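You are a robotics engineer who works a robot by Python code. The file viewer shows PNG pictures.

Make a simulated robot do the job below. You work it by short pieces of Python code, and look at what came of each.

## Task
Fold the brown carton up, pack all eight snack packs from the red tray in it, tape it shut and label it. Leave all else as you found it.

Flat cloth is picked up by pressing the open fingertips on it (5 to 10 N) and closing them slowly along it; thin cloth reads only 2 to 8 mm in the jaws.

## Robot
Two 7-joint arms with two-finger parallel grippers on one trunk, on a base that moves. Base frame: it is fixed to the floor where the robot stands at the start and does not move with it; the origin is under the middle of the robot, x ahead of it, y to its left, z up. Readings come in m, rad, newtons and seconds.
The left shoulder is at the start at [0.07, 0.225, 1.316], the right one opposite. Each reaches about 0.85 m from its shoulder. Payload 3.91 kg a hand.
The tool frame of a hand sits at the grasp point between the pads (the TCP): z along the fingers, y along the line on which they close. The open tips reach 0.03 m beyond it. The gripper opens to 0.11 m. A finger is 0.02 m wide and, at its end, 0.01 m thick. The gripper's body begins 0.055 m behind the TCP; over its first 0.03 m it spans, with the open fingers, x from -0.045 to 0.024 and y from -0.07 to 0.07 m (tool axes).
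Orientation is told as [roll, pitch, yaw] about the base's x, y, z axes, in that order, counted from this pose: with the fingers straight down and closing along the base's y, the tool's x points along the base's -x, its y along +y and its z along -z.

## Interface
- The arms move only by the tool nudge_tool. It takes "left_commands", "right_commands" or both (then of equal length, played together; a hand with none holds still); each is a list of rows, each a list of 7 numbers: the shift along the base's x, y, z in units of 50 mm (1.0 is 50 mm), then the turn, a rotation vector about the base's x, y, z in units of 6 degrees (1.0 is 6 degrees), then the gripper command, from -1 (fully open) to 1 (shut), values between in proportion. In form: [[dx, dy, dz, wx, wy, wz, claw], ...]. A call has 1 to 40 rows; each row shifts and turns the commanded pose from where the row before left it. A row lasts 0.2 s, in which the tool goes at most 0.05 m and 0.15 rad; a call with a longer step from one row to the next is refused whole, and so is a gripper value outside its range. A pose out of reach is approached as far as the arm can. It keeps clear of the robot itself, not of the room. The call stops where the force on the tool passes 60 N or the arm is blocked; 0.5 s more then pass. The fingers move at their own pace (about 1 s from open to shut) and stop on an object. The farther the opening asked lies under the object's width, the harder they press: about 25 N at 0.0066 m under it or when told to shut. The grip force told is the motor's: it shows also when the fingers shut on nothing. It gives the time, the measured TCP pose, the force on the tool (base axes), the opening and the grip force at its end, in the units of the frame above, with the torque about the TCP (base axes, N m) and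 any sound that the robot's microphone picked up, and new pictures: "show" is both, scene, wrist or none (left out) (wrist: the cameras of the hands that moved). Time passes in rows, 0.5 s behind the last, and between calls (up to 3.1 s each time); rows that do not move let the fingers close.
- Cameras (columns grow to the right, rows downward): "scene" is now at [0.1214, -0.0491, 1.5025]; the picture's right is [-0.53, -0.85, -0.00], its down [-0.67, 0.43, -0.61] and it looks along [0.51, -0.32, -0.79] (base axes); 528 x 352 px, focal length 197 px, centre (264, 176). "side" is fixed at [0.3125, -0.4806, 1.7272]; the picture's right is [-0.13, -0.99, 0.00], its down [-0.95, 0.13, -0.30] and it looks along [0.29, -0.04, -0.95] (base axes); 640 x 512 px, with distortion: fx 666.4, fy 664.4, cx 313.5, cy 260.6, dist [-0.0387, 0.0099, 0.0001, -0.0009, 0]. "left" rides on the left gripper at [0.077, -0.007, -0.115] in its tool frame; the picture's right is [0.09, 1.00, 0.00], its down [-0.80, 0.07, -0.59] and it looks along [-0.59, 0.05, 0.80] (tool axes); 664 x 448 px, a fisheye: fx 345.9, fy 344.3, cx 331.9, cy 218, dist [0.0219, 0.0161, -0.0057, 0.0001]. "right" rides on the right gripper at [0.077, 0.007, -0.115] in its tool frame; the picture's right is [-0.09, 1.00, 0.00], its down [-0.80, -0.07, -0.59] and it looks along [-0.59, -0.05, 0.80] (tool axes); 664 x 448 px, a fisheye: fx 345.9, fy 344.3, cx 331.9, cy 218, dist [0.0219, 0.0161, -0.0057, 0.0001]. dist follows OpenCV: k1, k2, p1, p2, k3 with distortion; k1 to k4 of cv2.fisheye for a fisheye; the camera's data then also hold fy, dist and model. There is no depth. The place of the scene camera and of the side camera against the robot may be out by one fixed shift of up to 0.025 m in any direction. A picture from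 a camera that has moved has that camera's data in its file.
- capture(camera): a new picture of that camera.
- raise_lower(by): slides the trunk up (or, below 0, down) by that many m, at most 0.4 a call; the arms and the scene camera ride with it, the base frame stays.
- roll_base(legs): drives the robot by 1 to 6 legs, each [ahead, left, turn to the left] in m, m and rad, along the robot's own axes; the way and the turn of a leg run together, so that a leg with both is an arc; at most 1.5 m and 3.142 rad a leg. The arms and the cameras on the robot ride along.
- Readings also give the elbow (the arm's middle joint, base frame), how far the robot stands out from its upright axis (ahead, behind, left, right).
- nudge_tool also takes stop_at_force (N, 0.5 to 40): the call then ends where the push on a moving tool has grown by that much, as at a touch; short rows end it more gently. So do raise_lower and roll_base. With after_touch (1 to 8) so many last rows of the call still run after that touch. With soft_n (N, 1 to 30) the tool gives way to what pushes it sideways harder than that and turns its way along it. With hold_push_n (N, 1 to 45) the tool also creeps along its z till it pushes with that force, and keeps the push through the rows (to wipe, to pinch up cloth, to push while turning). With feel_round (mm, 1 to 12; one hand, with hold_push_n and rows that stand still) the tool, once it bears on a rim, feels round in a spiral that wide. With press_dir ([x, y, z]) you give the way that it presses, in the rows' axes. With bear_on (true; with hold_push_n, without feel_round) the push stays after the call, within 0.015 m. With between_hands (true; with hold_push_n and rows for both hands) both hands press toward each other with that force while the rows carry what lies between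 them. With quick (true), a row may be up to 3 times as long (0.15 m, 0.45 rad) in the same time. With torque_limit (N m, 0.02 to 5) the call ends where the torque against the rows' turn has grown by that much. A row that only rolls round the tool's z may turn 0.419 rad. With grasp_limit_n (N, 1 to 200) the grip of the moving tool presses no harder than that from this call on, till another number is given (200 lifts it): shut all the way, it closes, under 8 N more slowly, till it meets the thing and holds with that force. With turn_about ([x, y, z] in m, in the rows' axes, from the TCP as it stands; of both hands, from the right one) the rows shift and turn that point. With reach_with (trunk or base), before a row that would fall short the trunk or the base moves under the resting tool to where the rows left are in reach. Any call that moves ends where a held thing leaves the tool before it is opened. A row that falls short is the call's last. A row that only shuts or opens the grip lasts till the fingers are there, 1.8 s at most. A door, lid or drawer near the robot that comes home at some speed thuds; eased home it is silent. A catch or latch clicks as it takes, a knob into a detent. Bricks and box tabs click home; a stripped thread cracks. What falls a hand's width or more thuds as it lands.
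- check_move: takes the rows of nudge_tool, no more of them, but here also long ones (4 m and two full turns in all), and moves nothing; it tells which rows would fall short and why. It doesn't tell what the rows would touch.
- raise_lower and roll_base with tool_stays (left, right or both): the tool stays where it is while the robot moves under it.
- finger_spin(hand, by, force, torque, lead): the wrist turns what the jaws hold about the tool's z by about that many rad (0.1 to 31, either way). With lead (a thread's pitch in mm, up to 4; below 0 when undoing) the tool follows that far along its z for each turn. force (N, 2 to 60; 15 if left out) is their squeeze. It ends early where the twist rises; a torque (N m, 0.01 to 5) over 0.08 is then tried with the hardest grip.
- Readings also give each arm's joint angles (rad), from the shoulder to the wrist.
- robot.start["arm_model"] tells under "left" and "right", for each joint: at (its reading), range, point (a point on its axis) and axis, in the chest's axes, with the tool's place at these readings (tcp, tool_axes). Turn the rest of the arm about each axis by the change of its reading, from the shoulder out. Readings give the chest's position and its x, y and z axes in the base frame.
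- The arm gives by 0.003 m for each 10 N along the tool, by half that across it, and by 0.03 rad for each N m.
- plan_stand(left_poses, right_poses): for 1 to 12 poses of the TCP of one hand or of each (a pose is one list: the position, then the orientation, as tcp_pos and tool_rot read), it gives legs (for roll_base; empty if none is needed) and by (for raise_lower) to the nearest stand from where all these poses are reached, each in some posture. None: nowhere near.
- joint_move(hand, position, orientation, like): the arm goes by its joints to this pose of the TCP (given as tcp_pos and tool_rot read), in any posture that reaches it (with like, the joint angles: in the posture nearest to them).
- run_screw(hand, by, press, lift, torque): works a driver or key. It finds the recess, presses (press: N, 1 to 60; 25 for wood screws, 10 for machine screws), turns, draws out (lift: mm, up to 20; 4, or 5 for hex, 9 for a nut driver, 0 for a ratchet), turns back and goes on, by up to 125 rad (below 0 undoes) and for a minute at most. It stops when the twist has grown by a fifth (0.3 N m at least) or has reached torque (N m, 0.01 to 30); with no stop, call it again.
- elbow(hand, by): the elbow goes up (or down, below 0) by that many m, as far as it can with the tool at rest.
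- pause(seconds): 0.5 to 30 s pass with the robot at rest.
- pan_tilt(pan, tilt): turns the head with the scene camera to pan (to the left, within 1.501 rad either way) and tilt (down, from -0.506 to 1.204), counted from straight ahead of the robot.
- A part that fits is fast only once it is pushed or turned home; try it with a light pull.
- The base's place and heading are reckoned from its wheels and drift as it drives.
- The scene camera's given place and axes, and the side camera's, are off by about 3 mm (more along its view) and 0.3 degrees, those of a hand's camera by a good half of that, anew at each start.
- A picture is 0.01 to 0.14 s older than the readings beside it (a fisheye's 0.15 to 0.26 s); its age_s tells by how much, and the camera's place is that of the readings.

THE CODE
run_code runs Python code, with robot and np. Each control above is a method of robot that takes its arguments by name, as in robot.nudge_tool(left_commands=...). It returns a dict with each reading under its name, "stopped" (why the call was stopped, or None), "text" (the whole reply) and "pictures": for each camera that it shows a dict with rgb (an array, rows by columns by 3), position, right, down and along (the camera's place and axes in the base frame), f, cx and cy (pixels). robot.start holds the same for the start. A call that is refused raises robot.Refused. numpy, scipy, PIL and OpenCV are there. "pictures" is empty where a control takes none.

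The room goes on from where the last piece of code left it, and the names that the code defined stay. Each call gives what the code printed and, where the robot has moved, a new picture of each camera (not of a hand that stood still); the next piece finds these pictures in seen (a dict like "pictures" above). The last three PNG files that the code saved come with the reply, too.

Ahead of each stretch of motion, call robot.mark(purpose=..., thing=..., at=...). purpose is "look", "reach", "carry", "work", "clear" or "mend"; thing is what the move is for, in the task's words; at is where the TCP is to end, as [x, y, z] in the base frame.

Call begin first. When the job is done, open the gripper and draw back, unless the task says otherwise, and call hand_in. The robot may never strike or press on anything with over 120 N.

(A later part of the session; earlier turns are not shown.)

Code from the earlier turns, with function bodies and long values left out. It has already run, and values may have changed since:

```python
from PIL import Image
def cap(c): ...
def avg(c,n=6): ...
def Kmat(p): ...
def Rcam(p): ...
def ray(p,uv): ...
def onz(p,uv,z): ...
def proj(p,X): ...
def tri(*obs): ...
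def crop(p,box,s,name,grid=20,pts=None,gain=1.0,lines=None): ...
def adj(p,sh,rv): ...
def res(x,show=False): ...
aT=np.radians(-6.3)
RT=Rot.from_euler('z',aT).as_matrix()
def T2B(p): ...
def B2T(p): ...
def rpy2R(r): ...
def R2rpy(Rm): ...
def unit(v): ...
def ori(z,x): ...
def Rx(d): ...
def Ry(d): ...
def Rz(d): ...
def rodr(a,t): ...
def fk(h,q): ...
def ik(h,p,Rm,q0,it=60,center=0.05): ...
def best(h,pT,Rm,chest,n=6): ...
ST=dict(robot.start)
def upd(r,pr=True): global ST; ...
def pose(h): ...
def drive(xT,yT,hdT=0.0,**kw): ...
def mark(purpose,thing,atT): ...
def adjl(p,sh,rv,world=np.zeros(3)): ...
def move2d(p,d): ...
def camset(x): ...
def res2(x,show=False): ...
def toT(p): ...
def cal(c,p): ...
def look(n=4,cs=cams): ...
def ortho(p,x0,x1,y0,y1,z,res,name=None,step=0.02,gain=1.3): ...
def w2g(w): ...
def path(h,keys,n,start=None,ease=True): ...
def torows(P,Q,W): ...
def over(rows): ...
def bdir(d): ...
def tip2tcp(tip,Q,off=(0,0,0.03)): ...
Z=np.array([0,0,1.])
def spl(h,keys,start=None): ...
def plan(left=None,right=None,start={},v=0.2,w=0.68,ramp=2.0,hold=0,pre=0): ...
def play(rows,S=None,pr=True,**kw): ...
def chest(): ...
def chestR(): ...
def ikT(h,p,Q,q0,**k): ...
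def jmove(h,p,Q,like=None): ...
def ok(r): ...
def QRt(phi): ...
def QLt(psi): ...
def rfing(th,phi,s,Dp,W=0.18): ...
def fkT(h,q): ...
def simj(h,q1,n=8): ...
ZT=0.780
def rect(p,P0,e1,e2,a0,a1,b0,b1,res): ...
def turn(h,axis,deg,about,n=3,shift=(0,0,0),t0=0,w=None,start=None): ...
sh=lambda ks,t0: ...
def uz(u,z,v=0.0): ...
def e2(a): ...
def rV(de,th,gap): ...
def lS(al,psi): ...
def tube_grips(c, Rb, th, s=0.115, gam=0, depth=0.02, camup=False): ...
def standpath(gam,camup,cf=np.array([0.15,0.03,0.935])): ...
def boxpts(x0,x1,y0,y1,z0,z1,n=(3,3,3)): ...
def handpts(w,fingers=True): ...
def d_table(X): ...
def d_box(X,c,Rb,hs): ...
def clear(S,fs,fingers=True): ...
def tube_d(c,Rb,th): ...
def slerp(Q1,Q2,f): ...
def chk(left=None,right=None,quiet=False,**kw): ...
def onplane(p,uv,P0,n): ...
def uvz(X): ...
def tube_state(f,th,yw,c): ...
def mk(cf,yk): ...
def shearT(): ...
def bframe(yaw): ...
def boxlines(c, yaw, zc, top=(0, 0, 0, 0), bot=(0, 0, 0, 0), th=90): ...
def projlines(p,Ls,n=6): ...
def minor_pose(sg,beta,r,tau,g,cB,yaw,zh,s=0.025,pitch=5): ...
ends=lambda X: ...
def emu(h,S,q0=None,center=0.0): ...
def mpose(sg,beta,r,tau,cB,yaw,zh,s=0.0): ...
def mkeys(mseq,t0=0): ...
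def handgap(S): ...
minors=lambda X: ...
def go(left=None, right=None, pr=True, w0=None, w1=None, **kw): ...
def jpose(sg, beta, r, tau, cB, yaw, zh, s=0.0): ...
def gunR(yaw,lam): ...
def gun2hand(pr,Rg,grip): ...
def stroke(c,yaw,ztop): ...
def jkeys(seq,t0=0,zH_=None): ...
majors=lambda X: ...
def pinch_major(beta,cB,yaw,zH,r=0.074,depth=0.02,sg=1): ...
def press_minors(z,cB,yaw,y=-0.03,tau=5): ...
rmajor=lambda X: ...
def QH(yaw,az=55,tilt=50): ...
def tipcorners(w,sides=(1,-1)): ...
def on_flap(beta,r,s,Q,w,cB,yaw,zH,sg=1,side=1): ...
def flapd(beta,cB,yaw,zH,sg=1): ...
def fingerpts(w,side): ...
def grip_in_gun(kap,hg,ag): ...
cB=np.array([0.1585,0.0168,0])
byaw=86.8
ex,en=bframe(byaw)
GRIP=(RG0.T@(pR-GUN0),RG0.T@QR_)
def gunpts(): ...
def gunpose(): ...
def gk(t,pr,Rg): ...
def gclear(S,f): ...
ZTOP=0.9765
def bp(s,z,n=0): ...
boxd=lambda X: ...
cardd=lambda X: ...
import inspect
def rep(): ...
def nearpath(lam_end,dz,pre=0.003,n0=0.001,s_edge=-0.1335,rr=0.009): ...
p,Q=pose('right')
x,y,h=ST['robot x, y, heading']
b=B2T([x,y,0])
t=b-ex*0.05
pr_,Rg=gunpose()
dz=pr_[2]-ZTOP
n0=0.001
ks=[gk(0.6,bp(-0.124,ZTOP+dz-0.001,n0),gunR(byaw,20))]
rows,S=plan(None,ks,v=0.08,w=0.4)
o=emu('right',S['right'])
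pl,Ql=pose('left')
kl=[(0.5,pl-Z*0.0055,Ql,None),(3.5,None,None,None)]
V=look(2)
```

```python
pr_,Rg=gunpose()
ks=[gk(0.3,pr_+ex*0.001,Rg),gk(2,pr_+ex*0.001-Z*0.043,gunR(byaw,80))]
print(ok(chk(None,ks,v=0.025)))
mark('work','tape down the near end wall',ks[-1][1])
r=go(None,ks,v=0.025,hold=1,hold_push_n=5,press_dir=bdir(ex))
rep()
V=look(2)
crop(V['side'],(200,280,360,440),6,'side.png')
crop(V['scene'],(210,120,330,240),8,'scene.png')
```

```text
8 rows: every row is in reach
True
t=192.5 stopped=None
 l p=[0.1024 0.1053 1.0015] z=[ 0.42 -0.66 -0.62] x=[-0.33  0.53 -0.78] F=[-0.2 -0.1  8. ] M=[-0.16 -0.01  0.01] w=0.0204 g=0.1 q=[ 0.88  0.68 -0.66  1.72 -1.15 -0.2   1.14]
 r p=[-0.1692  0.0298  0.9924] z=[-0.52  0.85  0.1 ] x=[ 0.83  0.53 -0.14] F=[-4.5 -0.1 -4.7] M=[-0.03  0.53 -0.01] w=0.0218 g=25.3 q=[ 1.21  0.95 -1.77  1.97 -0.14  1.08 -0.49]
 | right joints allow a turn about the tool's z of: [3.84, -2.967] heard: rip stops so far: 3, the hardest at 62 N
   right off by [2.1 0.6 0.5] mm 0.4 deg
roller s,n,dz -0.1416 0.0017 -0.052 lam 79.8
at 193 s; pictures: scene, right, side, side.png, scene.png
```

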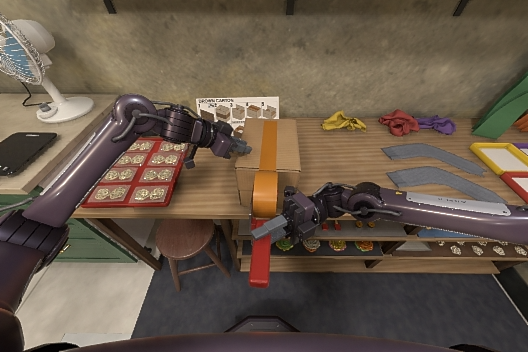

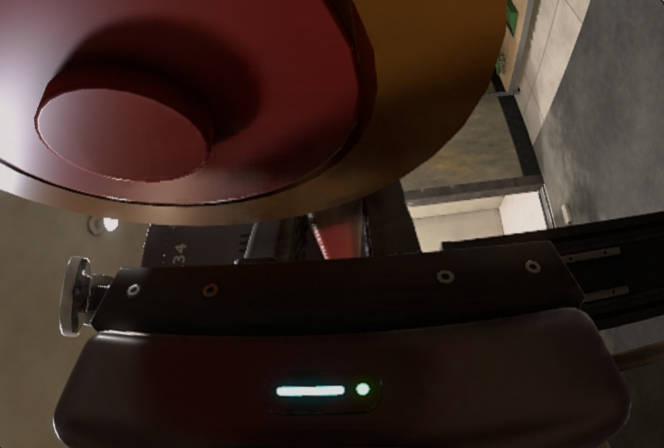

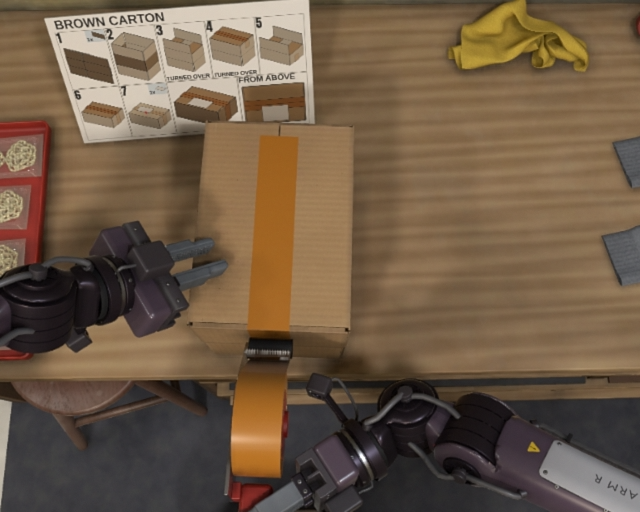

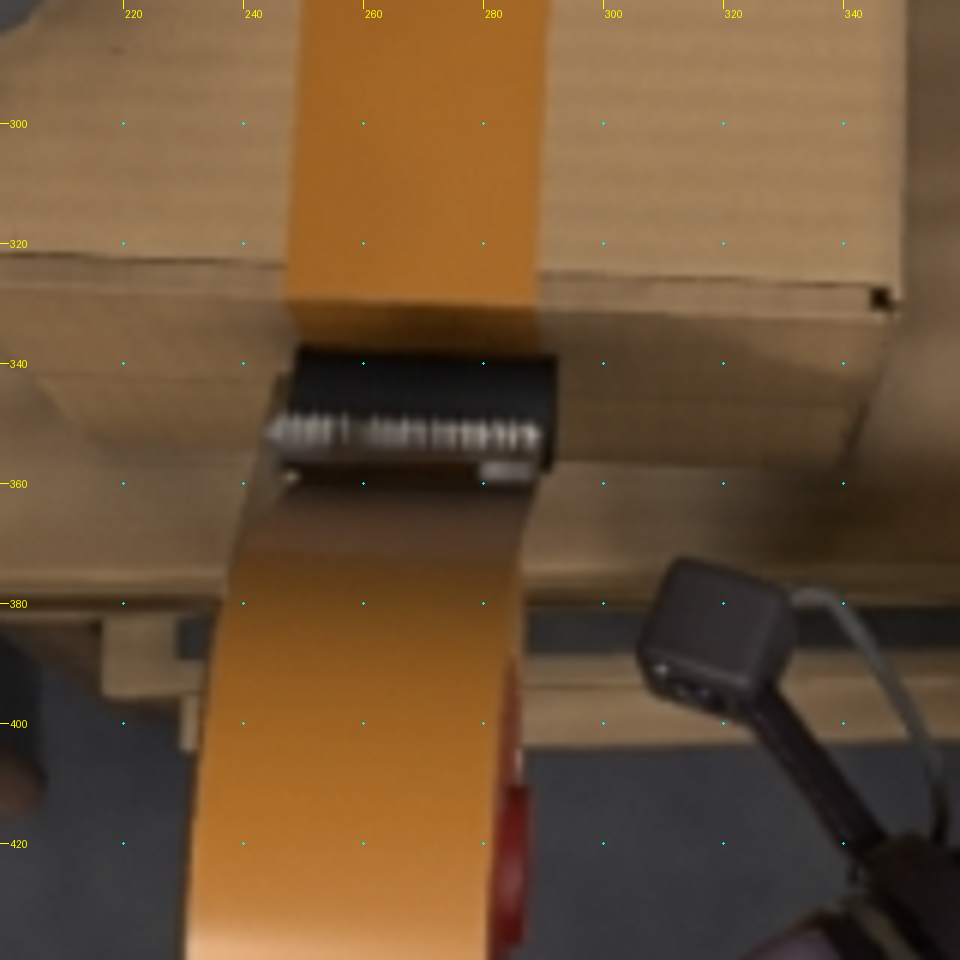

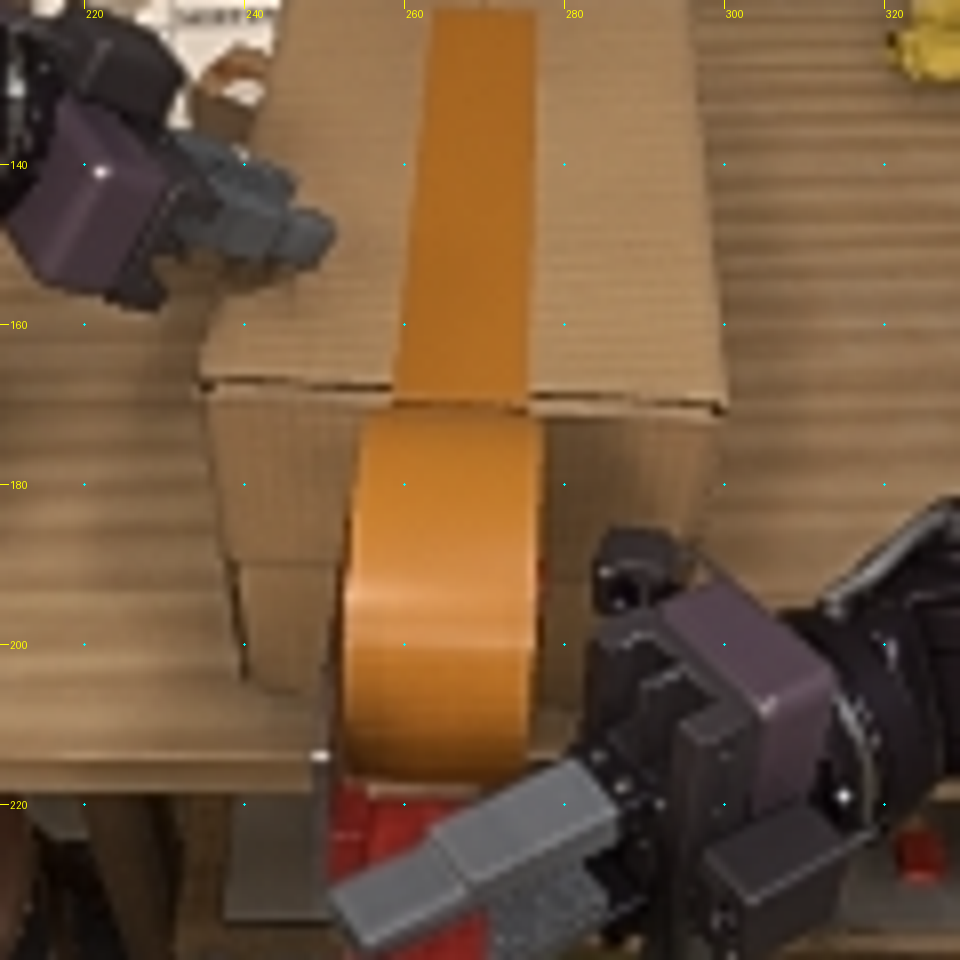

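```python
pr_,Rg=gunpose()
ks=[]
for t,l in ((1,65),(2,50),(2.6,42),(3.3,35),(4,28)):
    l_=np.radians(l); b=max(0,-0.0102*np.sin(l_)+0.0256*np.cos(l_)-0.012)
    ks.append(gk(t,pr_-ex*(b+0.0018*min(1,(80-l)/30)),gunR(byaw,l)))
rows,S=plan(None,ks,v=0.08,w=0.35)
print(gclear(S['right'],boxd)); clear(S,{'carton':boxd})
print(ok(chk(None,ks,v=0.08,w=0.35)))
mark('work','cut the tape',ks[-1][1])
r=go(None,ks,v=0.08,w=0.35,hold=2)
rep()
V=look(2)
crop(V['side'],(200,280,360,440),6,'side.png')
crop(V['scene'],(210,120,330,240),8,'scene.png')
```

```text
[-0.004 -0.004 -0.004 -0.004 -0.003 -0.003 -0.002 -0.002 -0.002 -0.002 -0.002 -0.002 -0.002 -0.002 -0.002]
right carton min 0.002 at row 14 of 14 last 0.002
14 rows: every row is in reach
True
t=195.9 stopped=None
 l p=[0.1026 0.1052 1.0014] z=[ 0.42 -0.66 -0.62] x=[-0.32  0.53 -0.78] F=[0.4 0.7 9.8] M=[-0.14 -0.05 -0.01] w=0.0204 g=0.1 q=[ 0.88  0.68 -0.66  1.72 -1.15 -0.2   1.14]
 r p=[-0.0505  0.0226  1.1121] z=[-0.22  0.83  0.5 ] x=[ 0.42  0.55 -0.72] F=[-1.1  1.5 -3.8] M=[0.02 0.38 0.05] w=0.0218 g=25.4 q=[ 0.73  0.83 -1.09  1.84  0.15  1.05  0.77]
 | right joints allow a turn about the tool's z of: [2.967, -4.363] heard: snap stops so far: 3, the hardest at 62 N
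   right off by [ 2.2 -1.5 -0.8] mm 0.3 deg
roller s,n,dz -0.1462 -0.0006 -0.0525 lam 28.2
at 196 s; pictures: scene, right, side, side.png, scene.png
```

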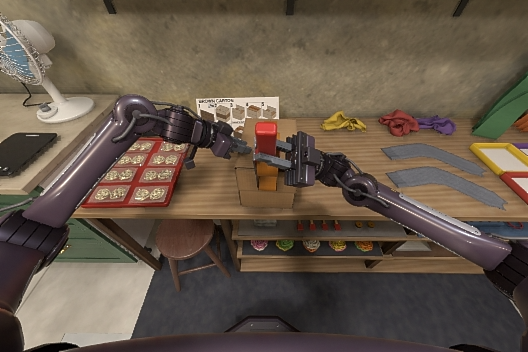

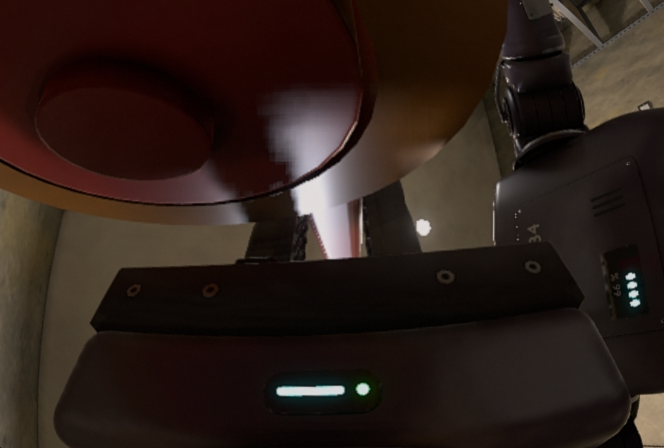

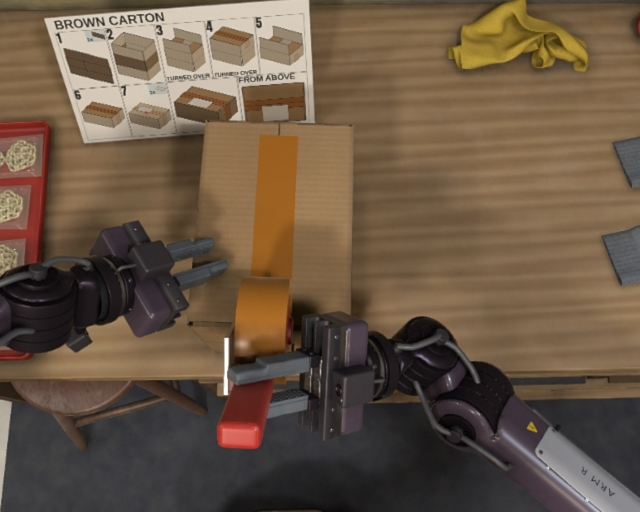

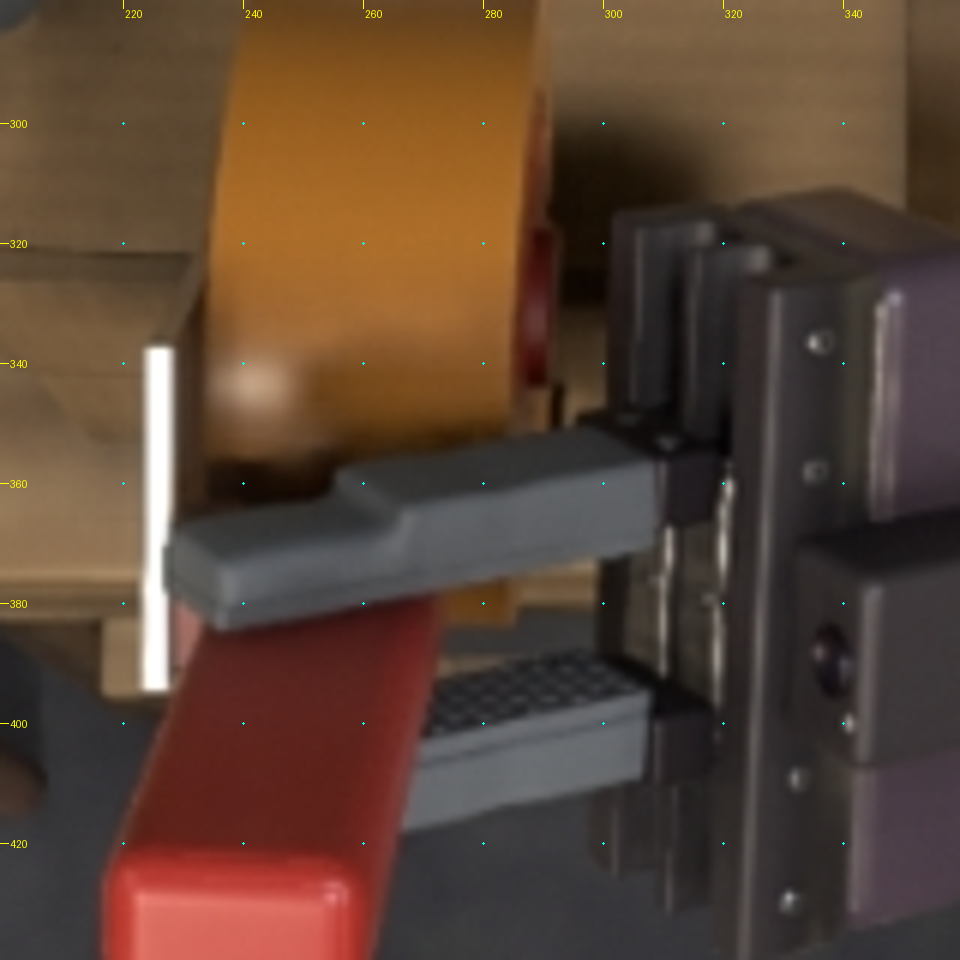

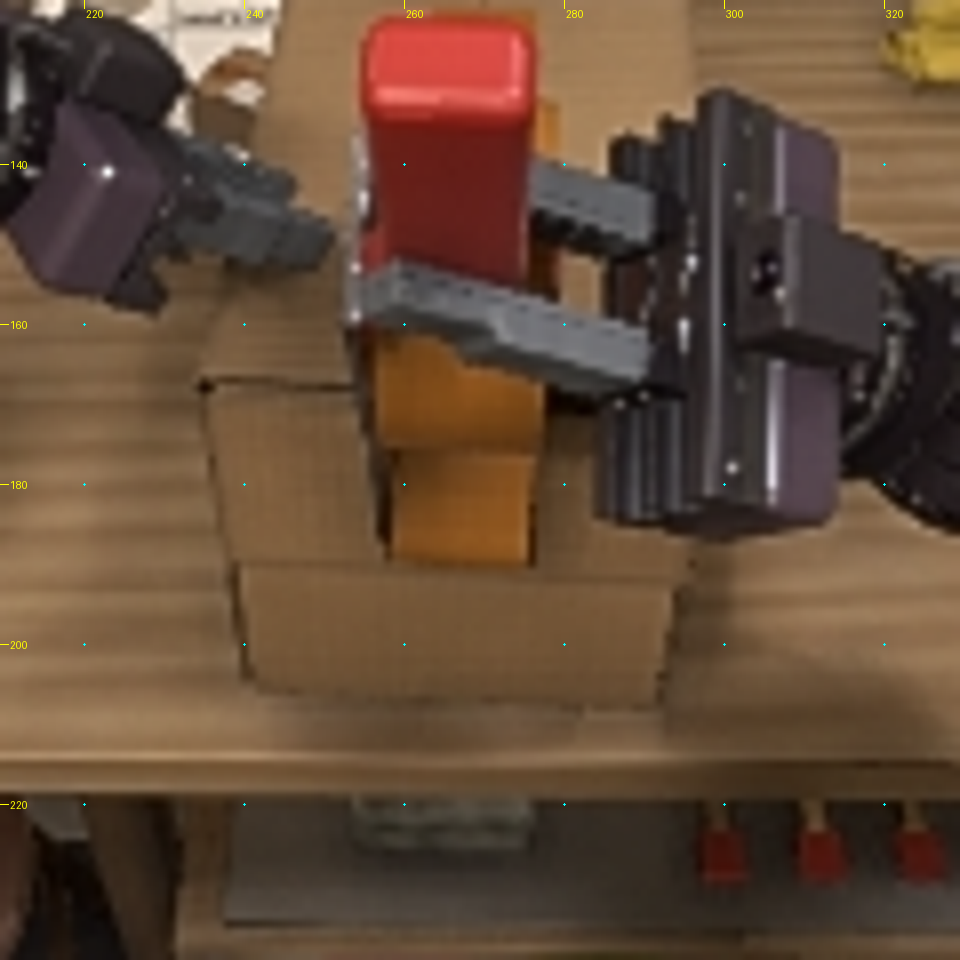

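```python
V=look(6,['side'])
P=V['side']; a=P['rgb'].astype(float)
# rectify the top face
ss=np.arange(0.145,-0.06,-0.0005); nn=np.arange(0.11,-0.11,-0.0005)
G=np.array([[bp(s,ZTOP,n) for n in nn] for s in ss]); uv=proj(P,G.reshape(-1,3)).reshape(len(ss),len(nn),2).astype(np.float32)
import cv2
im=cv2.remap(P['rgb'],uv[...,0],uv[...,1],cv2.INTER_CUBIC)
Image.fromarray(im).resize((im.shape[1]*2,im.shape[0]*2),Image.BICUBIC).save('top.png')
b=im[...,2].astype(float)
for i in range(40,len(ss)-40,20):
    row=b[i-4:i+5].mean(0); mid=row[200:240].mean(); out=np.r_[row[120:150],row[290:320]].mean(); th=(mid+out)/2
    idx=np.where(row[140:300]<th)[0]+140
    if len(idx)>20:
        l,r_=idx[0],idx[-1]
        lf=l-(th-row[l])/(row[l-1]-row[l]); rf=r_+(th-row[r_])/(row[r_+1]-row[r_])
        print('s=%.3f left %.4f right %.4f mid %.4f'%(ss[i],0.11-lf*0.0005,0.11-rf*0.0005,0.11-(lf+rf)/2*0.0005))
```

```text
s=0.115 left 0.0266 right -0.0208 mid 0.0029
s=0.105 left 0.0260 right -0.0214 mid 0.0023
s=0.095 left 0.0261 right -0.0214 mid 0.0023
s=0.085 left 0.0258 right -0.0213 mid 0.0023
s=0.075 left 0.0259 right -0.0215 mid 0.0022
s=0.065 left 0.0256 right -0.0216 mid 0.0020
s=0.055 left 0.0257 right -0.0215 mid 0.0021
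s=0.045 left 0.0258 right -0.0216 mid 0.0021
s=0.035 left 0.0256 right -0.0216 mid 0.0020
s=0.025 left 0.0256 right -0.0218 mid 0.0019
s=0.015 left 0.0255 right -0.0217 mid 0.0019
s=0.005 left 0.0254 right -0.0220 mid 0.0017
s=-0.005 left 0.0250 right -0.0225 mid 0.0013
s=-0.015 left 0.0249 right -0.0225 mid 0.0012
s=-0.025 left 0.0248 right -0.0228 mid 0.0010
s=-0.035 left 0.0245 right -0.0227 mid 0.0009
at 196 s; pictures: top.png
```

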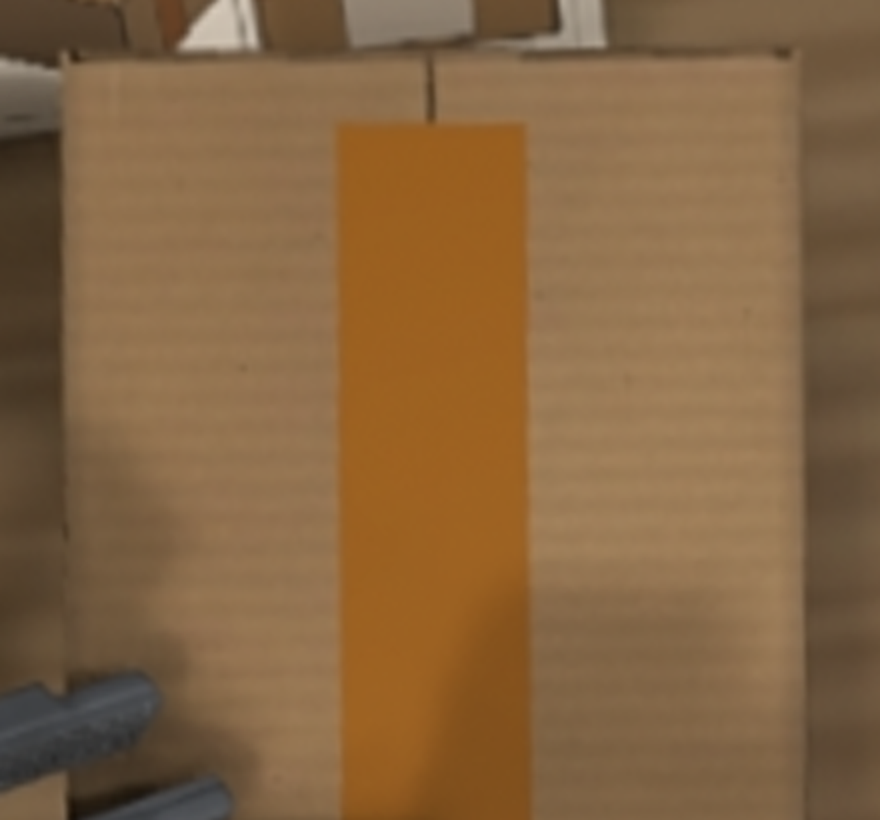

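```python
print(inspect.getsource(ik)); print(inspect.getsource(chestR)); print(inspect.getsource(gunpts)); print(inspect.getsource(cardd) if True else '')
cB=cB+ex[:2]*0.0025 if len(cB)==2 else cB+ex*0.0025
print(cB)
def ikC(h,p,Q,q0,ch,hd=0,**k):
    Rc=Rz(hd); q,e,mg,pts=ik(h,Rc.T@(np.array(p)-ch),Rc.T@Q,q0,**k); return q,e,mg,pts@Rc.T+ch
q0=np.array([1.07,0.28,-0.98,0.76,0.12,1.27,1.38])
for cx in (-0.35,-0.335):
  for cz in (1.185,1.12):
    for l in (0,-15,-25,-35):
        Rg=gunR(byaw,l); pr=bp(0.160,ZTOP-0.045); p,Q=gun2hand(pr,Rg,GRIP)
        q,e,mg,pts=ikC('right',p,Q,q0,np.array([cx,0.03,cz]))
        print(cx,cz,l,q.round(2),round(e,4),round(mg,2),'card gun %.3f hand %.3f'%(cardd(pr+gunpts()@Rg.T).min(),cardd(p+handpts(0.022)@Q.T).min()),'box hand %.3f'%boxd(p+handpts(0.022)@Q.T).min(),pts[4].round(3))
```

```text
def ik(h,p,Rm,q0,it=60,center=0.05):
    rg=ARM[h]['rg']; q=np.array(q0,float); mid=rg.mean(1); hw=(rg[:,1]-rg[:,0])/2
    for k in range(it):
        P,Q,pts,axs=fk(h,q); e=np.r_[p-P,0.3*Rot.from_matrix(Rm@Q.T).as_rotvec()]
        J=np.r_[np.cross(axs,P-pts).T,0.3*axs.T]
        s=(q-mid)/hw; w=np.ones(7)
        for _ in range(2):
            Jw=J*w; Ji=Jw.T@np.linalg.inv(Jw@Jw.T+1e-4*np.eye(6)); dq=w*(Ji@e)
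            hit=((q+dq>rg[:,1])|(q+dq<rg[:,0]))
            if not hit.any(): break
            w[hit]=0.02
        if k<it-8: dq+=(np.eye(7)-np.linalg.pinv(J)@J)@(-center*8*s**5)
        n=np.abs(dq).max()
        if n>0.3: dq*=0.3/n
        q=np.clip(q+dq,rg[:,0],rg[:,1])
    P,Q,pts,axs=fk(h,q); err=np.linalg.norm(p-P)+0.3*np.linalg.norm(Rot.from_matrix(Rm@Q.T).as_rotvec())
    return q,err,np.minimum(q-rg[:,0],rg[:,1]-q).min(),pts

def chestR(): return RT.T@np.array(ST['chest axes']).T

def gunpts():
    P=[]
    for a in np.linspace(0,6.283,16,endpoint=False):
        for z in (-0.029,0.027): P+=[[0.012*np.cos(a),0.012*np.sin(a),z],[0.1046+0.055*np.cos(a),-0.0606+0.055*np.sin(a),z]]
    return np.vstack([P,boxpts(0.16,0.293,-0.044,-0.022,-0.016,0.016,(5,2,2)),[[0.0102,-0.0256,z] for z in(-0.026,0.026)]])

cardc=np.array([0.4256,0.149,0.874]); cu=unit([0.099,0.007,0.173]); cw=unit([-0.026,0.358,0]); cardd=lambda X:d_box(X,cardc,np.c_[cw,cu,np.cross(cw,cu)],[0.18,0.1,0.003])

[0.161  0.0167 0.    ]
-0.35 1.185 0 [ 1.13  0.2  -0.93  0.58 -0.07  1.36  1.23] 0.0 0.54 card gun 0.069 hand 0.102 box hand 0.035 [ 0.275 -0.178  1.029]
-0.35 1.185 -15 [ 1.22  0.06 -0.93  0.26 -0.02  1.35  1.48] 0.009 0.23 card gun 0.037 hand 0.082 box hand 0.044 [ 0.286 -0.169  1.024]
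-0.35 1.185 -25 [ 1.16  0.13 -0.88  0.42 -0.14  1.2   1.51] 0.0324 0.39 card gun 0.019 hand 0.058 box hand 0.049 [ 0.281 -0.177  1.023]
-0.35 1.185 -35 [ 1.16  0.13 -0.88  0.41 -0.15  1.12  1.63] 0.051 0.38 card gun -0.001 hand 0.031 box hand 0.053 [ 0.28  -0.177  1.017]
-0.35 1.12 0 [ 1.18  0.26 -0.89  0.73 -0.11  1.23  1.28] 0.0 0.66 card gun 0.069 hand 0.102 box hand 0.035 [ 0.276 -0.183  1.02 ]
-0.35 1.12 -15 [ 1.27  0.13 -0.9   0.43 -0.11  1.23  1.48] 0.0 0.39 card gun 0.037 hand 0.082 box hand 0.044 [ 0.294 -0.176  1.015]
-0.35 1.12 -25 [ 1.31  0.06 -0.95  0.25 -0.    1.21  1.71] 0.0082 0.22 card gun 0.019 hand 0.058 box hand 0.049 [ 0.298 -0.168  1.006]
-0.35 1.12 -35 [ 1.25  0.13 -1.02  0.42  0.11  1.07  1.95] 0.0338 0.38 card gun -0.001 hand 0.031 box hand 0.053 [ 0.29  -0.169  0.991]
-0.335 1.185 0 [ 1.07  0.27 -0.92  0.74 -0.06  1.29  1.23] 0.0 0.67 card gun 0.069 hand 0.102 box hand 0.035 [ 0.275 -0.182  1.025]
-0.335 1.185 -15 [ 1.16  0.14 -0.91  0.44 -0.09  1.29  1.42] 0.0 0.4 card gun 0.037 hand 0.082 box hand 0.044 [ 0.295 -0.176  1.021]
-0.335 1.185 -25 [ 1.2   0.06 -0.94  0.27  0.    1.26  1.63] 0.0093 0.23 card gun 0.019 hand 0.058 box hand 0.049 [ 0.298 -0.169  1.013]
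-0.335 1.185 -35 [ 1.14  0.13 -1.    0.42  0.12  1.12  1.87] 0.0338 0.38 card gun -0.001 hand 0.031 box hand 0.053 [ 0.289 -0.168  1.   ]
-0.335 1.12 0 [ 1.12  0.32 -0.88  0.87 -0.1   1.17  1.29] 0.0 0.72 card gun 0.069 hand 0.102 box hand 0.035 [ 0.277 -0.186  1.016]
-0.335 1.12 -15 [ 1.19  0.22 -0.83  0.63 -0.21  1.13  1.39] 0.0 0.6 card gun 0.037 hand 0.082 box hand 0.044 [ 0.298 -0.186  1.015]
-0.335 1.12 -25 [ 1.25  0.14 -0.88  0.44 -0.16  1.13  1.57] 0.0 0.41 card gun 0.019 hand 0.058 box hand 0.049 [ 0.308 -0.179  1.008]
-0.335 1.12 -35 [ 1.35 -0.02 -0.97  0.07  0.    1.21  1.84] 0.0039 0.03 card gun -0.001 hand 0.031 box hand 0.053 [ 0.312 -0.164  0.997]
at 196 s; pictures: none, as the robot has not moved
```

```python
pr_,Rg=gunpose()
LF=-15; RgF=gunR(byaw,LF)
pS=bp(0.1625,ZTOP-0.046,0.001)
DB=0.135; DT=0.09
pA=pS-np.array([DB,0,0])+Z*DT
ks=[gk(0.5,pr_-ex*0.016+Z*0.012,gunR(byaw,30)),gk(1.2,bp(-0.163,ZTOP+0.02),gunR(byaw,22)),gk(1.8,bp(-0.11,ZTOP+0.052),gunR(byaw,10)),gk(3,pA,RgF)]
rows,S=plan(None,ks,v=0.18)
print(gclear(S['right'],boxd)); clear(S,{'carton':boxd})
pl,Ql=pose('left'); HL=pl+handpts(0.02)@Ql.T; dl=lambda P:np.linalg.norm(P[:,None]-HL[None],axis=2).min(1)
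print(gclear(S['right'],dl)); clear(S,{'left hand':dl})
chk(None,ks,v=0.18)
o=emu('right',S['right']); print(o[-1][:3],o[-1][3].round(3))
q=np.array(ST['left_joint angles']); c0=chest()
for f in np.linspace(0,1,6):
    q,e,mg,pts=ikC('left',pl,Ql,q,c0+np.array([DB*f,0,0]),center=0)
for f in np.linspace(0,1,6):
    q,e,mg,pts=ikC('left',pl,Ql,q,c0+np.array([DB,0,-DT*f]),center=0)
print(q.round(2),e,mg,pts.round(3))
print('card',cardd(pS+gunpts()@RgF.T).min())
```

```text
[-0.003  0.01   0.014  0.021  0.027  0.033  0.04   0.04   0.041  0.041  0.041  0.039  0.035  0.032]
right carton min 0.002 at row 0 of 13 last 0.062
[0.044 0.05  0.044 0.04  0.043 0.044 0.045 0.04  0.036 0.037 0.045 0.056 0.066 0.073]
right left hand min 0.098 at row 0 of 13 last 0.160
13 rows: every row is in reach
(array([ 1.2281,  0.2228, -0.8874,  0.6181, -0.0856,  1.1255,  1.5294]), np.float64(6.664736331576521e-16), np.float64(0.5832045522765887)) [[-0.401 -0.122  1.184]
 [-0.4   -0.192  1.184]
 [-0.317 -0.212  1.155]
 [-0.116 -0.241  1.097]
 [ 0.163 -0.18   1.097]
 [ 0.234 -0.156  1.095]
 [ 0.245 -0.111  1.125]]
[ 0.92  0.88 -0.47  2.3  -1.36 -0.1   1.69] 5.025746710320654e-16 0.10761225958863108 [[-0.267  0.187  1.094]
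 [-0.267  0.257  1.094]
 [-0.222  0.326  1.059]
 [-0.1    0.483  0.987]
 [-0.002  0.284  1.166]
 [ 0.023  0.231  1.119]
 [ 0.046  0.195  1.085]]
card 0.03407435631361243
at 196 s; pictures: scene, side
```

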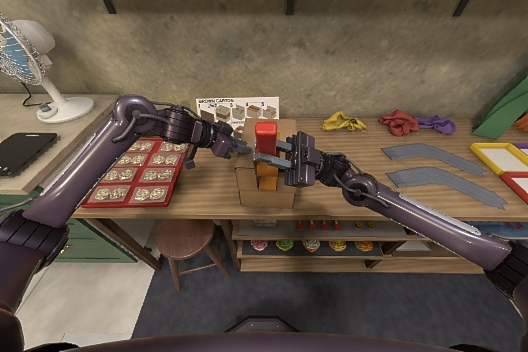

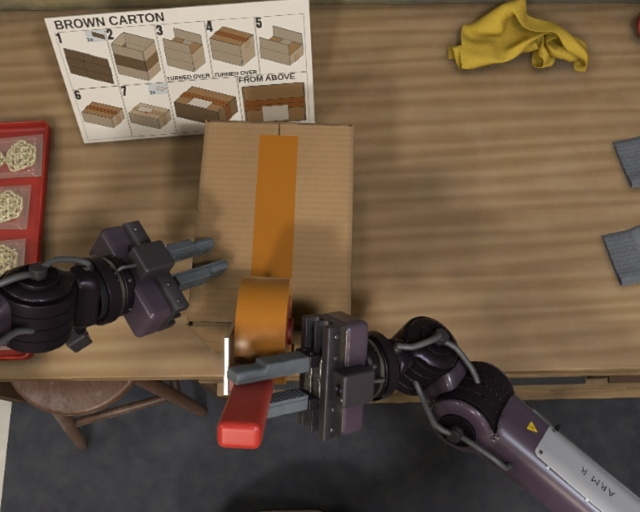

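```python
mark('mend','tape on the far end wall',gun2hand(pS,RgF,GRIP)[0])
r=go(None,ks,v=0.18)
rep()
V=look(2,['side','scene'])
crop(V['side'],(160,100,400,380),3,'side.png')
crop(V['scene'],(210,110,330,230),7,'scene.png')
if not r['stopped'] and abs(np.array(r['right_force'])[:2]).max()<2.5:
    x,y,h=ST['robot x, y, heading']; b=B2T([x,y,0])
    r=drive(b[0]+DB,b[1],np.degrees(h-aT),tool_stays='left'); rep()
```

```text
t=199.2 stopped=None
 l p=[0.1029 0.1054 1.0014] z=[ 0.42 -0.66 -0.62] x=[-0.32  0.53 -0.78] F=[-0.2  0.1  8.9] M=[-0.12 -0.05  0.02] w=0.0204 g=0.1 q=[ 0.88  0.69 -0.66  1.72 -1.15 -0.2   1.14]
 r p=[0.2692 0.0008 1.1986] z=[0.19 0.81 0.56] x=[-0.17  0.59 -0.79] F=[ 0.1  0.8 -5.5] M=[-0.03 -0.01  0.02] w=0.0218 g=25.0 q=[ 1.23  0.2  -0.87  0.58 -0.13  1.14  1.48]
 | right joints allow a turn about the tool's z of: [2.094, -5.236] stops so far: 3, the hardest at 62 N
   right off by [-1.7  3.1 -2. ] mm 0.4 deg
roller s,n,dz 0.027 -0.0037 0.0415 lam -14.6
t=202.7 stopped=None
 l p=[0.1061 0.1054 0.9998] z=[ 0.42 -0.66 -0.62] x=[-0.32  0.53 -0.78] F=[ 0.5 -0.  11.1] M=[-0.19 -0.05  0.03] w=0.0204 g=0.1 q=[ 0.6   0.94 -0.53  2.27 -1.1  -0.25  1.4 ]
 r p=[ 0.4074 -0.0011  1.1989] z=[0.2  0.81 0.56] x=[-0.17  0.59 -0.79] F=[-0.1 -0.1 -3.1] M=[-0.02 -0.01  0.  ] w=0.0218 g=25.0 q=[ 1.23  0.21 -0.87  0.59 -0.13  1.14  1.47]
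 | stops so far: 3, the hardest at 62 N
base T [-0.3358  0.0355] 0.5704220486917675 chest [-0.338   0.0319  1.1864] [0.789, 0.265, 0.54, 0.347]
roller s,n,dz 0.1651 0.0022 0.0418 lam -14.6
at 203 s; pictures: scene, right, side, side.png, scene.png
```

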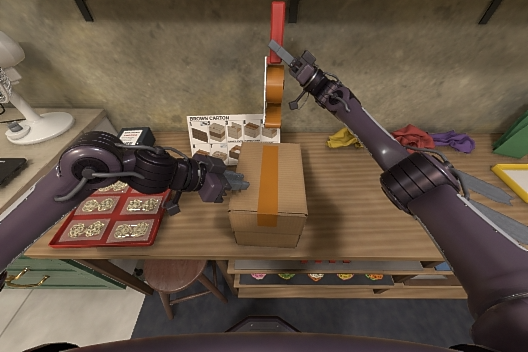

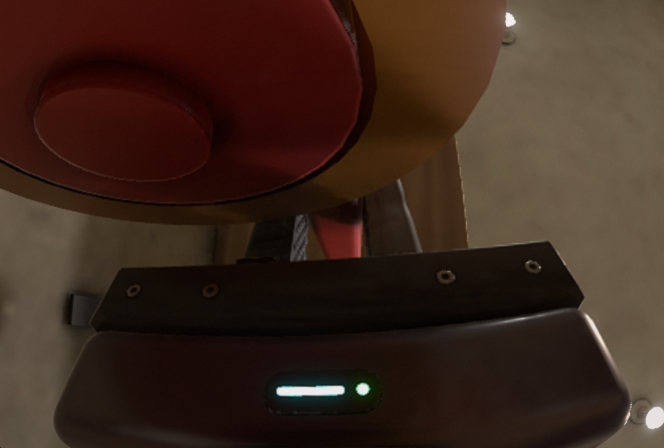

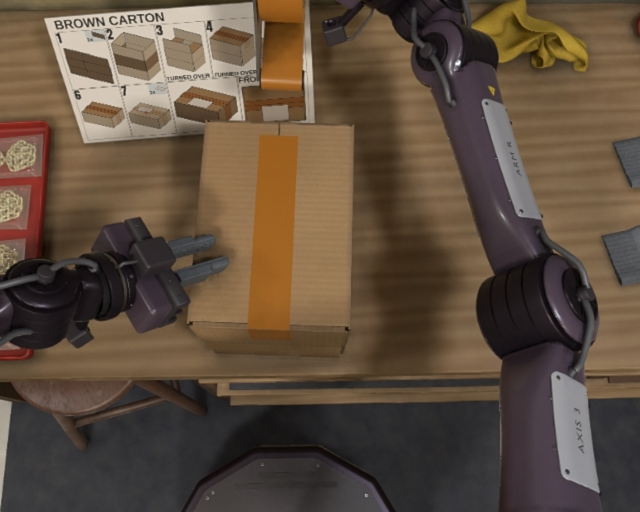

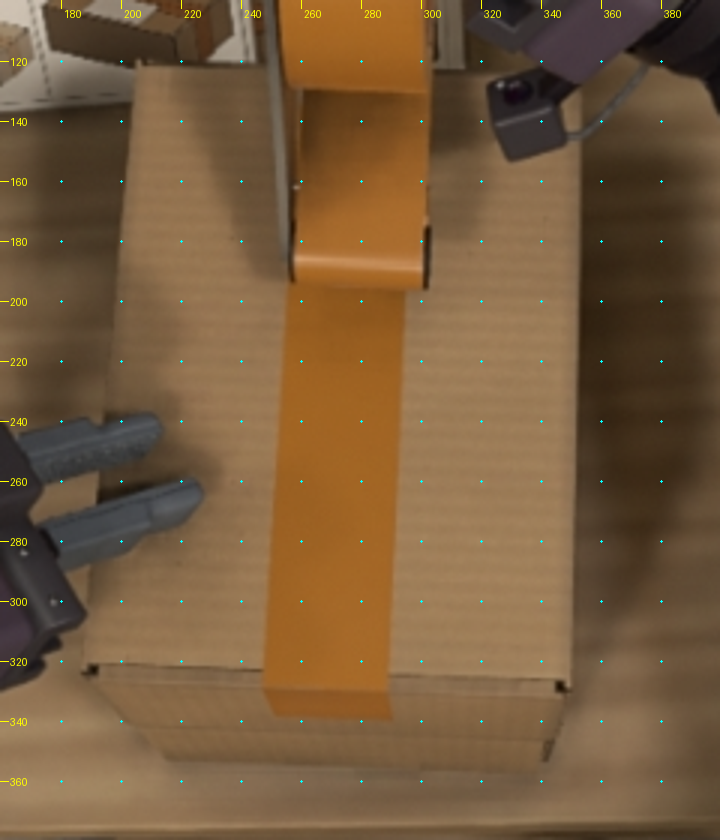

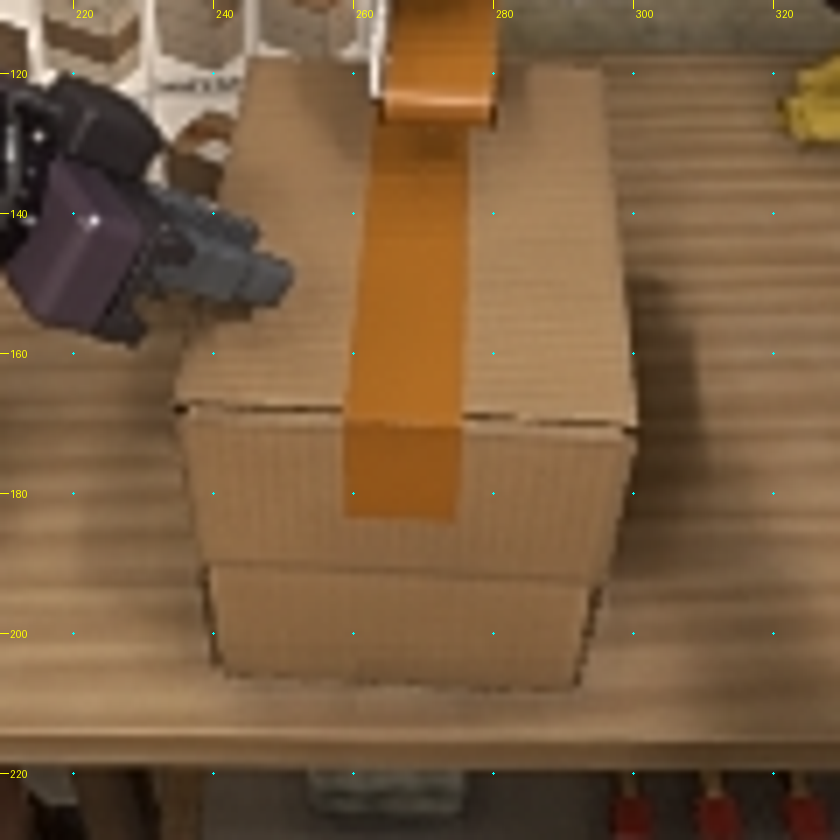

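```python
r=upd(robot.raise_lower(by=-0.09,tool_stays='left')); rep()
pr_,Rg=gunpose(); pl,Ql=pose('left')
fz=(np.array(r['left_force'])@RT)[2]
tg=bp(0.1465,pr_[2],0.001)
r=go([(1,pl-Z*max(0,(13-fz))*0.00058,Ql,None)],[gk(1,tg,RgF)],v=0.03); rep()
p,Q=pose('right')
mark('mend','tape on the far end wall',p-ex*0.005)
r=go(None,[(1,p-ex*0.0005,Q,None)],v=0.02,hold=7,hold_push_n=5,press_dir=bdir(-ex)); rep()
```

```text
t=204.7 stopped=None
 l p=[0.1068 0.1043 1.0027] z=[ 0.42 -0.66 -0.62] x=[-0.32  0.53 -0.78] F=[0. 0. 0.] M=[0.01 0.02 0.  ] w=0.0204 g=0.1 q=[ 0.91  0.87 -0.48  2.28 -1.35 -0.12  1.67]
 r p=[ 0.4074 -0.0012  1.1101] z=[0.2  0.81 0.56] x=[-0.17  0.59 -0.79] F=[ 0.2  0.4 -3.8] M=[-0.04  0.01  0.  ] w=0.0218 g=25.4 q=[ 1.23  0.22 -0.92  0.6  -0.02  1.13  1.58]
 | stops so far: 3, the hardest at 62 N
roller s,n,dz 0.1651 0.0021 -0.047 lam -14.6
t=205.9 stopped=None
 l p=[0.1084 0.1033 0.9988] z=[ 0.43 -0.67 -0.6 ] x=[-0.31  0.52 -0.8 ] F=[-0.   0.1 15.9] M=[-0.26 -0.08  0.03] w=0.0204 g=0.0 q=[ 0.96  0.97 -0.59  2.29 -1.22 -0.09  1.67]
 r p=[ 0.3897 -0.0006  1.1087] z=[0.19 0.81 0.55] x=[-0.18  0.58 -0.79] F=[ 0.7  0.6 -4.5] M=[-0.03 -0.16  0.02] w=0.0218 g=25.3 q=[ 1.17  0.29 -0.91  0.78 -0.02  1.06  1.58]
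 | left joints allow a turn about the tool's z of: [4.712, -1.396] right joints allow a turn about the tool's z of: [2.269, -5.585] stops so far: 3, the hardest at 62 N
   left off by [ 1.6 -1.   3.6] mm 1.2 deg
   right off by [-0.2  0.7 -0.9] mm 0.4 deg
roller s,n,dz 0.1468 0.0004 -0.0482 lam -14.8
t=207.6 stopped=None
 l p=[0.1084 0.1031 0.9988] z=[ 0.43 -0.67 -0.6 ] x=[-0.31  0.52 -0.8 ] F=[ 0.1  0.5 16.5] M=[-0.28 -0.07  0.02] w=0.0204 g=0.0 q=[ 0.96  0.97 -0.59  2.3  -1.21 -0.09  1.67]
 r p=[ 0.3861 -0.001   1.1087] z=[0.19 0.81 0.56] x=[-0.17  0.58 -0.79] F=[ 3.2  0.1 -3.4] M=[-0.07 -0.61  0.02] w=0.0218 g=24.8 q=[ 1.16  0.3  -0.91  0.79 -0.01  1.06  1.57]
 | right joints allow a turn about the tool's z of: [2.443, -5.585] stops so far: 3, the hardest at 62 N
   right off by [-3.1 -0.4  0. ] mm 0.7 deg
roller s,n,dz 0.1454 0.0004 -0.0491 lam -14.1
at 208 s; pictures: scene, right, side
```

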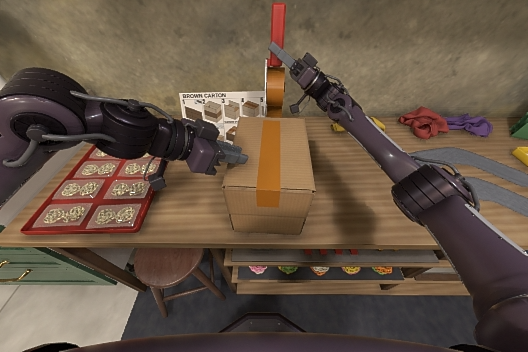

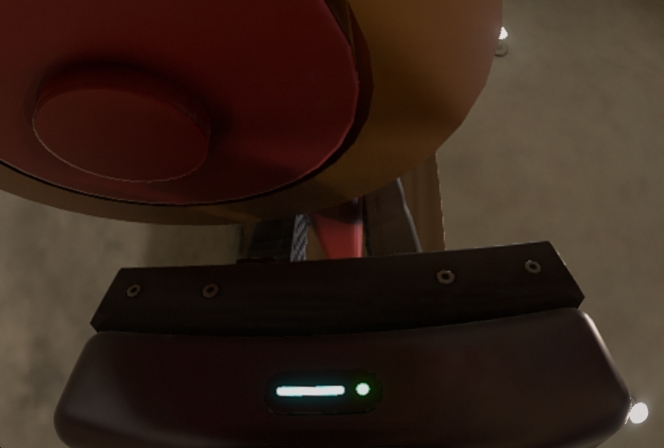

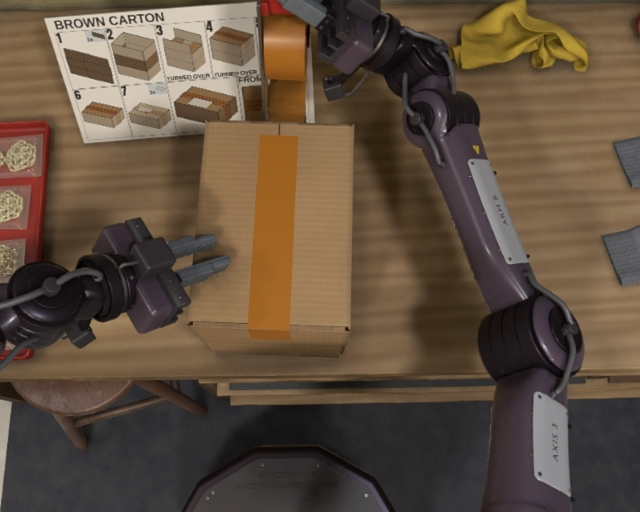

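```python
p,Q=pose('right')
mark('mend','tape on the far end wall',p+Z*0.04)
r=go(None,[(0.25,p-ex*0.0015,Q,None),(1.5,p-ex*0.0015+Z*0.038,Q,None)],v=0.02,hold=1,hold_push_n=5,press_dir=bdir(-ex)); rep()
```

```text
t=210.2 stopped=None
 l p=[0.1085 0.1029 0.9988] z=[ 0.43 -0.67 -0.6 ] x=[-0.31  0.52 -0.8 ] F=[-0.1  0.4 16.9] M=[-0.28 -0.08 -0.01] w=0.0204 g=0.1 q=[ 0.96  0.97 -0.59  2.3  -1.21 -0.09  1.67]
 r p=[ 0.3837 -0.0008  1.1466] z=[0.18 0.81 0.56] x=[-0.16  0.59 -0.79] F=[ 4.5 -1.4 -4.1] M=[-0.06 -0.76 -0.01] w=0.0218 g=25.3 q=[ 1.19  0.32 -0.88  0.85 -0.04  1.    1.59]
 | right joints allow a turn about the tool's z of: [2.443, -5.76] heard: rip, rip stops so far: 3, the hardest at 62 N
   right off by [-0.9  0.1 -0.1] mm 0.3 deg
roller s,n,dz 0.1438 0.001 -0.0116 lam -13.9
at 210 s; pictures: scene, right, side
```

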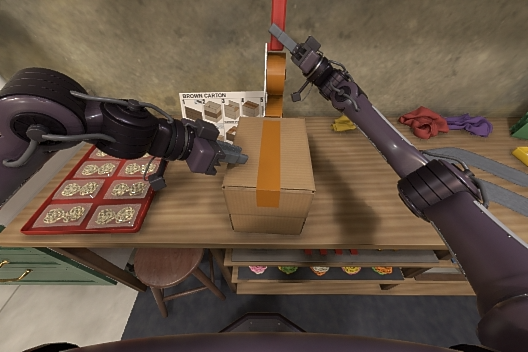

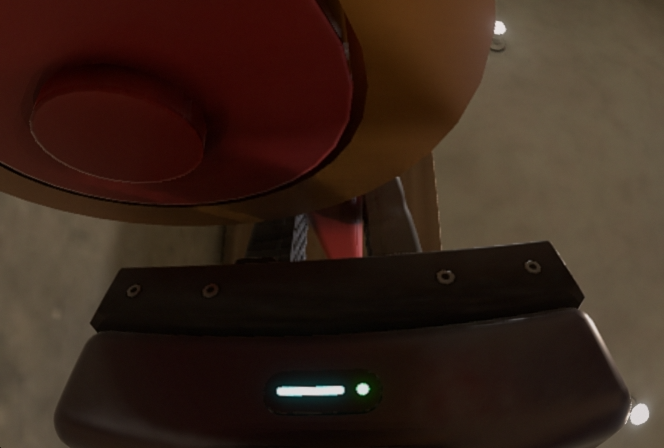

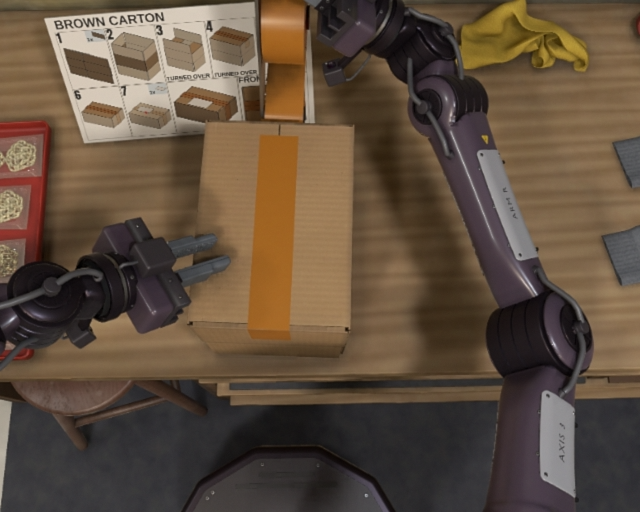

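```python
pr_,Rg=gunpose(); s0=(pr_-bp(0,0))@ex
off=s0-0.139
ks=[gk(t,bp(s+off,ZTOP+z,0.001),Rg) for t,s,z in ((0.5,0.139,-0.004),(0.8,0.138,0.001),(1.1,0.135,0.004),(1.4,0.130,0.005),(3,0.088,0.005))]
print(ok(chk(None,ks,v=0.02)))
# cut pose check
for l in (-35,-45,-55):
    Rc_=gunR(byaw,l); pc=bp(0.09,ZTOP+0.009+max(0,0.0256*np.sin(np.radians(-l))-0.0102*np.cos(np.radians(l))-0.012)); p,Q=gun2hand(pc,Rc_,GRIP)
    q,e,mg,pts=ikT('right',p,Q,ST['right_joint angles']); G_=pc+gunpts()@Rc_.T; H_=p+handpts(0.022)@Q.T
    print(l,round(e,4),round(mg,2),'card',cardd(G_).min().round(3),cardd(H_).min().round(3),'box',boxd(G_[np.linalg.norm(gunpts()[:,:2],axis=1)>0.04]).min().round(3),boxd(H_).min().round(3))
mark('mend','tape over the far edge',ks[-1][1])
r=go(None,ks,v=0.02,hold=1); rep()
V=look(2,['side'])
crop(V['side'],(180,40,400,240),4,'side.png')
```

```text
18 rows: every row is in reach
True
-35 0.0 0.72 card 0.086 0.108 box 0.036 0.019
-45 0.0 0.68 card 0.07 0.081 box 0.029 0.011
-55 0.0 0.64 card 0.058 0.061 box 0.026 0.006
t=214.1 stopped=None
 l p=[0.108  0.103  0.9988] z=[ 0.43 -0.67 -0.6 ] x=[-0.31  0.51 -0.8 ] F=[ 0.5 -0.8 15.2] M=[-0.29 -0.04  0.  ] w=0.0204 g=0.2 q=[ 0.96  0.96 -0.59  2.29 -1.21 -0.09  1.67]
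 r p=[0.3333 0.0022 1.165 ] z=[0.2  0.81 0.55] x=[-0.18  0.59 -0.79] F=[ 0.8 -1.3  1. ] M=[-0.    0.31 -0.01] w=0.0219 g=24.6 q=[ 1.07  0.46 -0.82  1.22 -0.06  0.8   1.62]
 | right joints allow a turn about the tool's z of: [2.443, -5.76] heard: rip, rip stops so far: 3, the hardest at 62 N
   right off by [0.5 0.2 1.8] mm 1.6 deg
roller s,n,dz 0.0883 0.0012 0.0091 lam -15.4
at 214 s; pictures: scene, right, side, side.png
```

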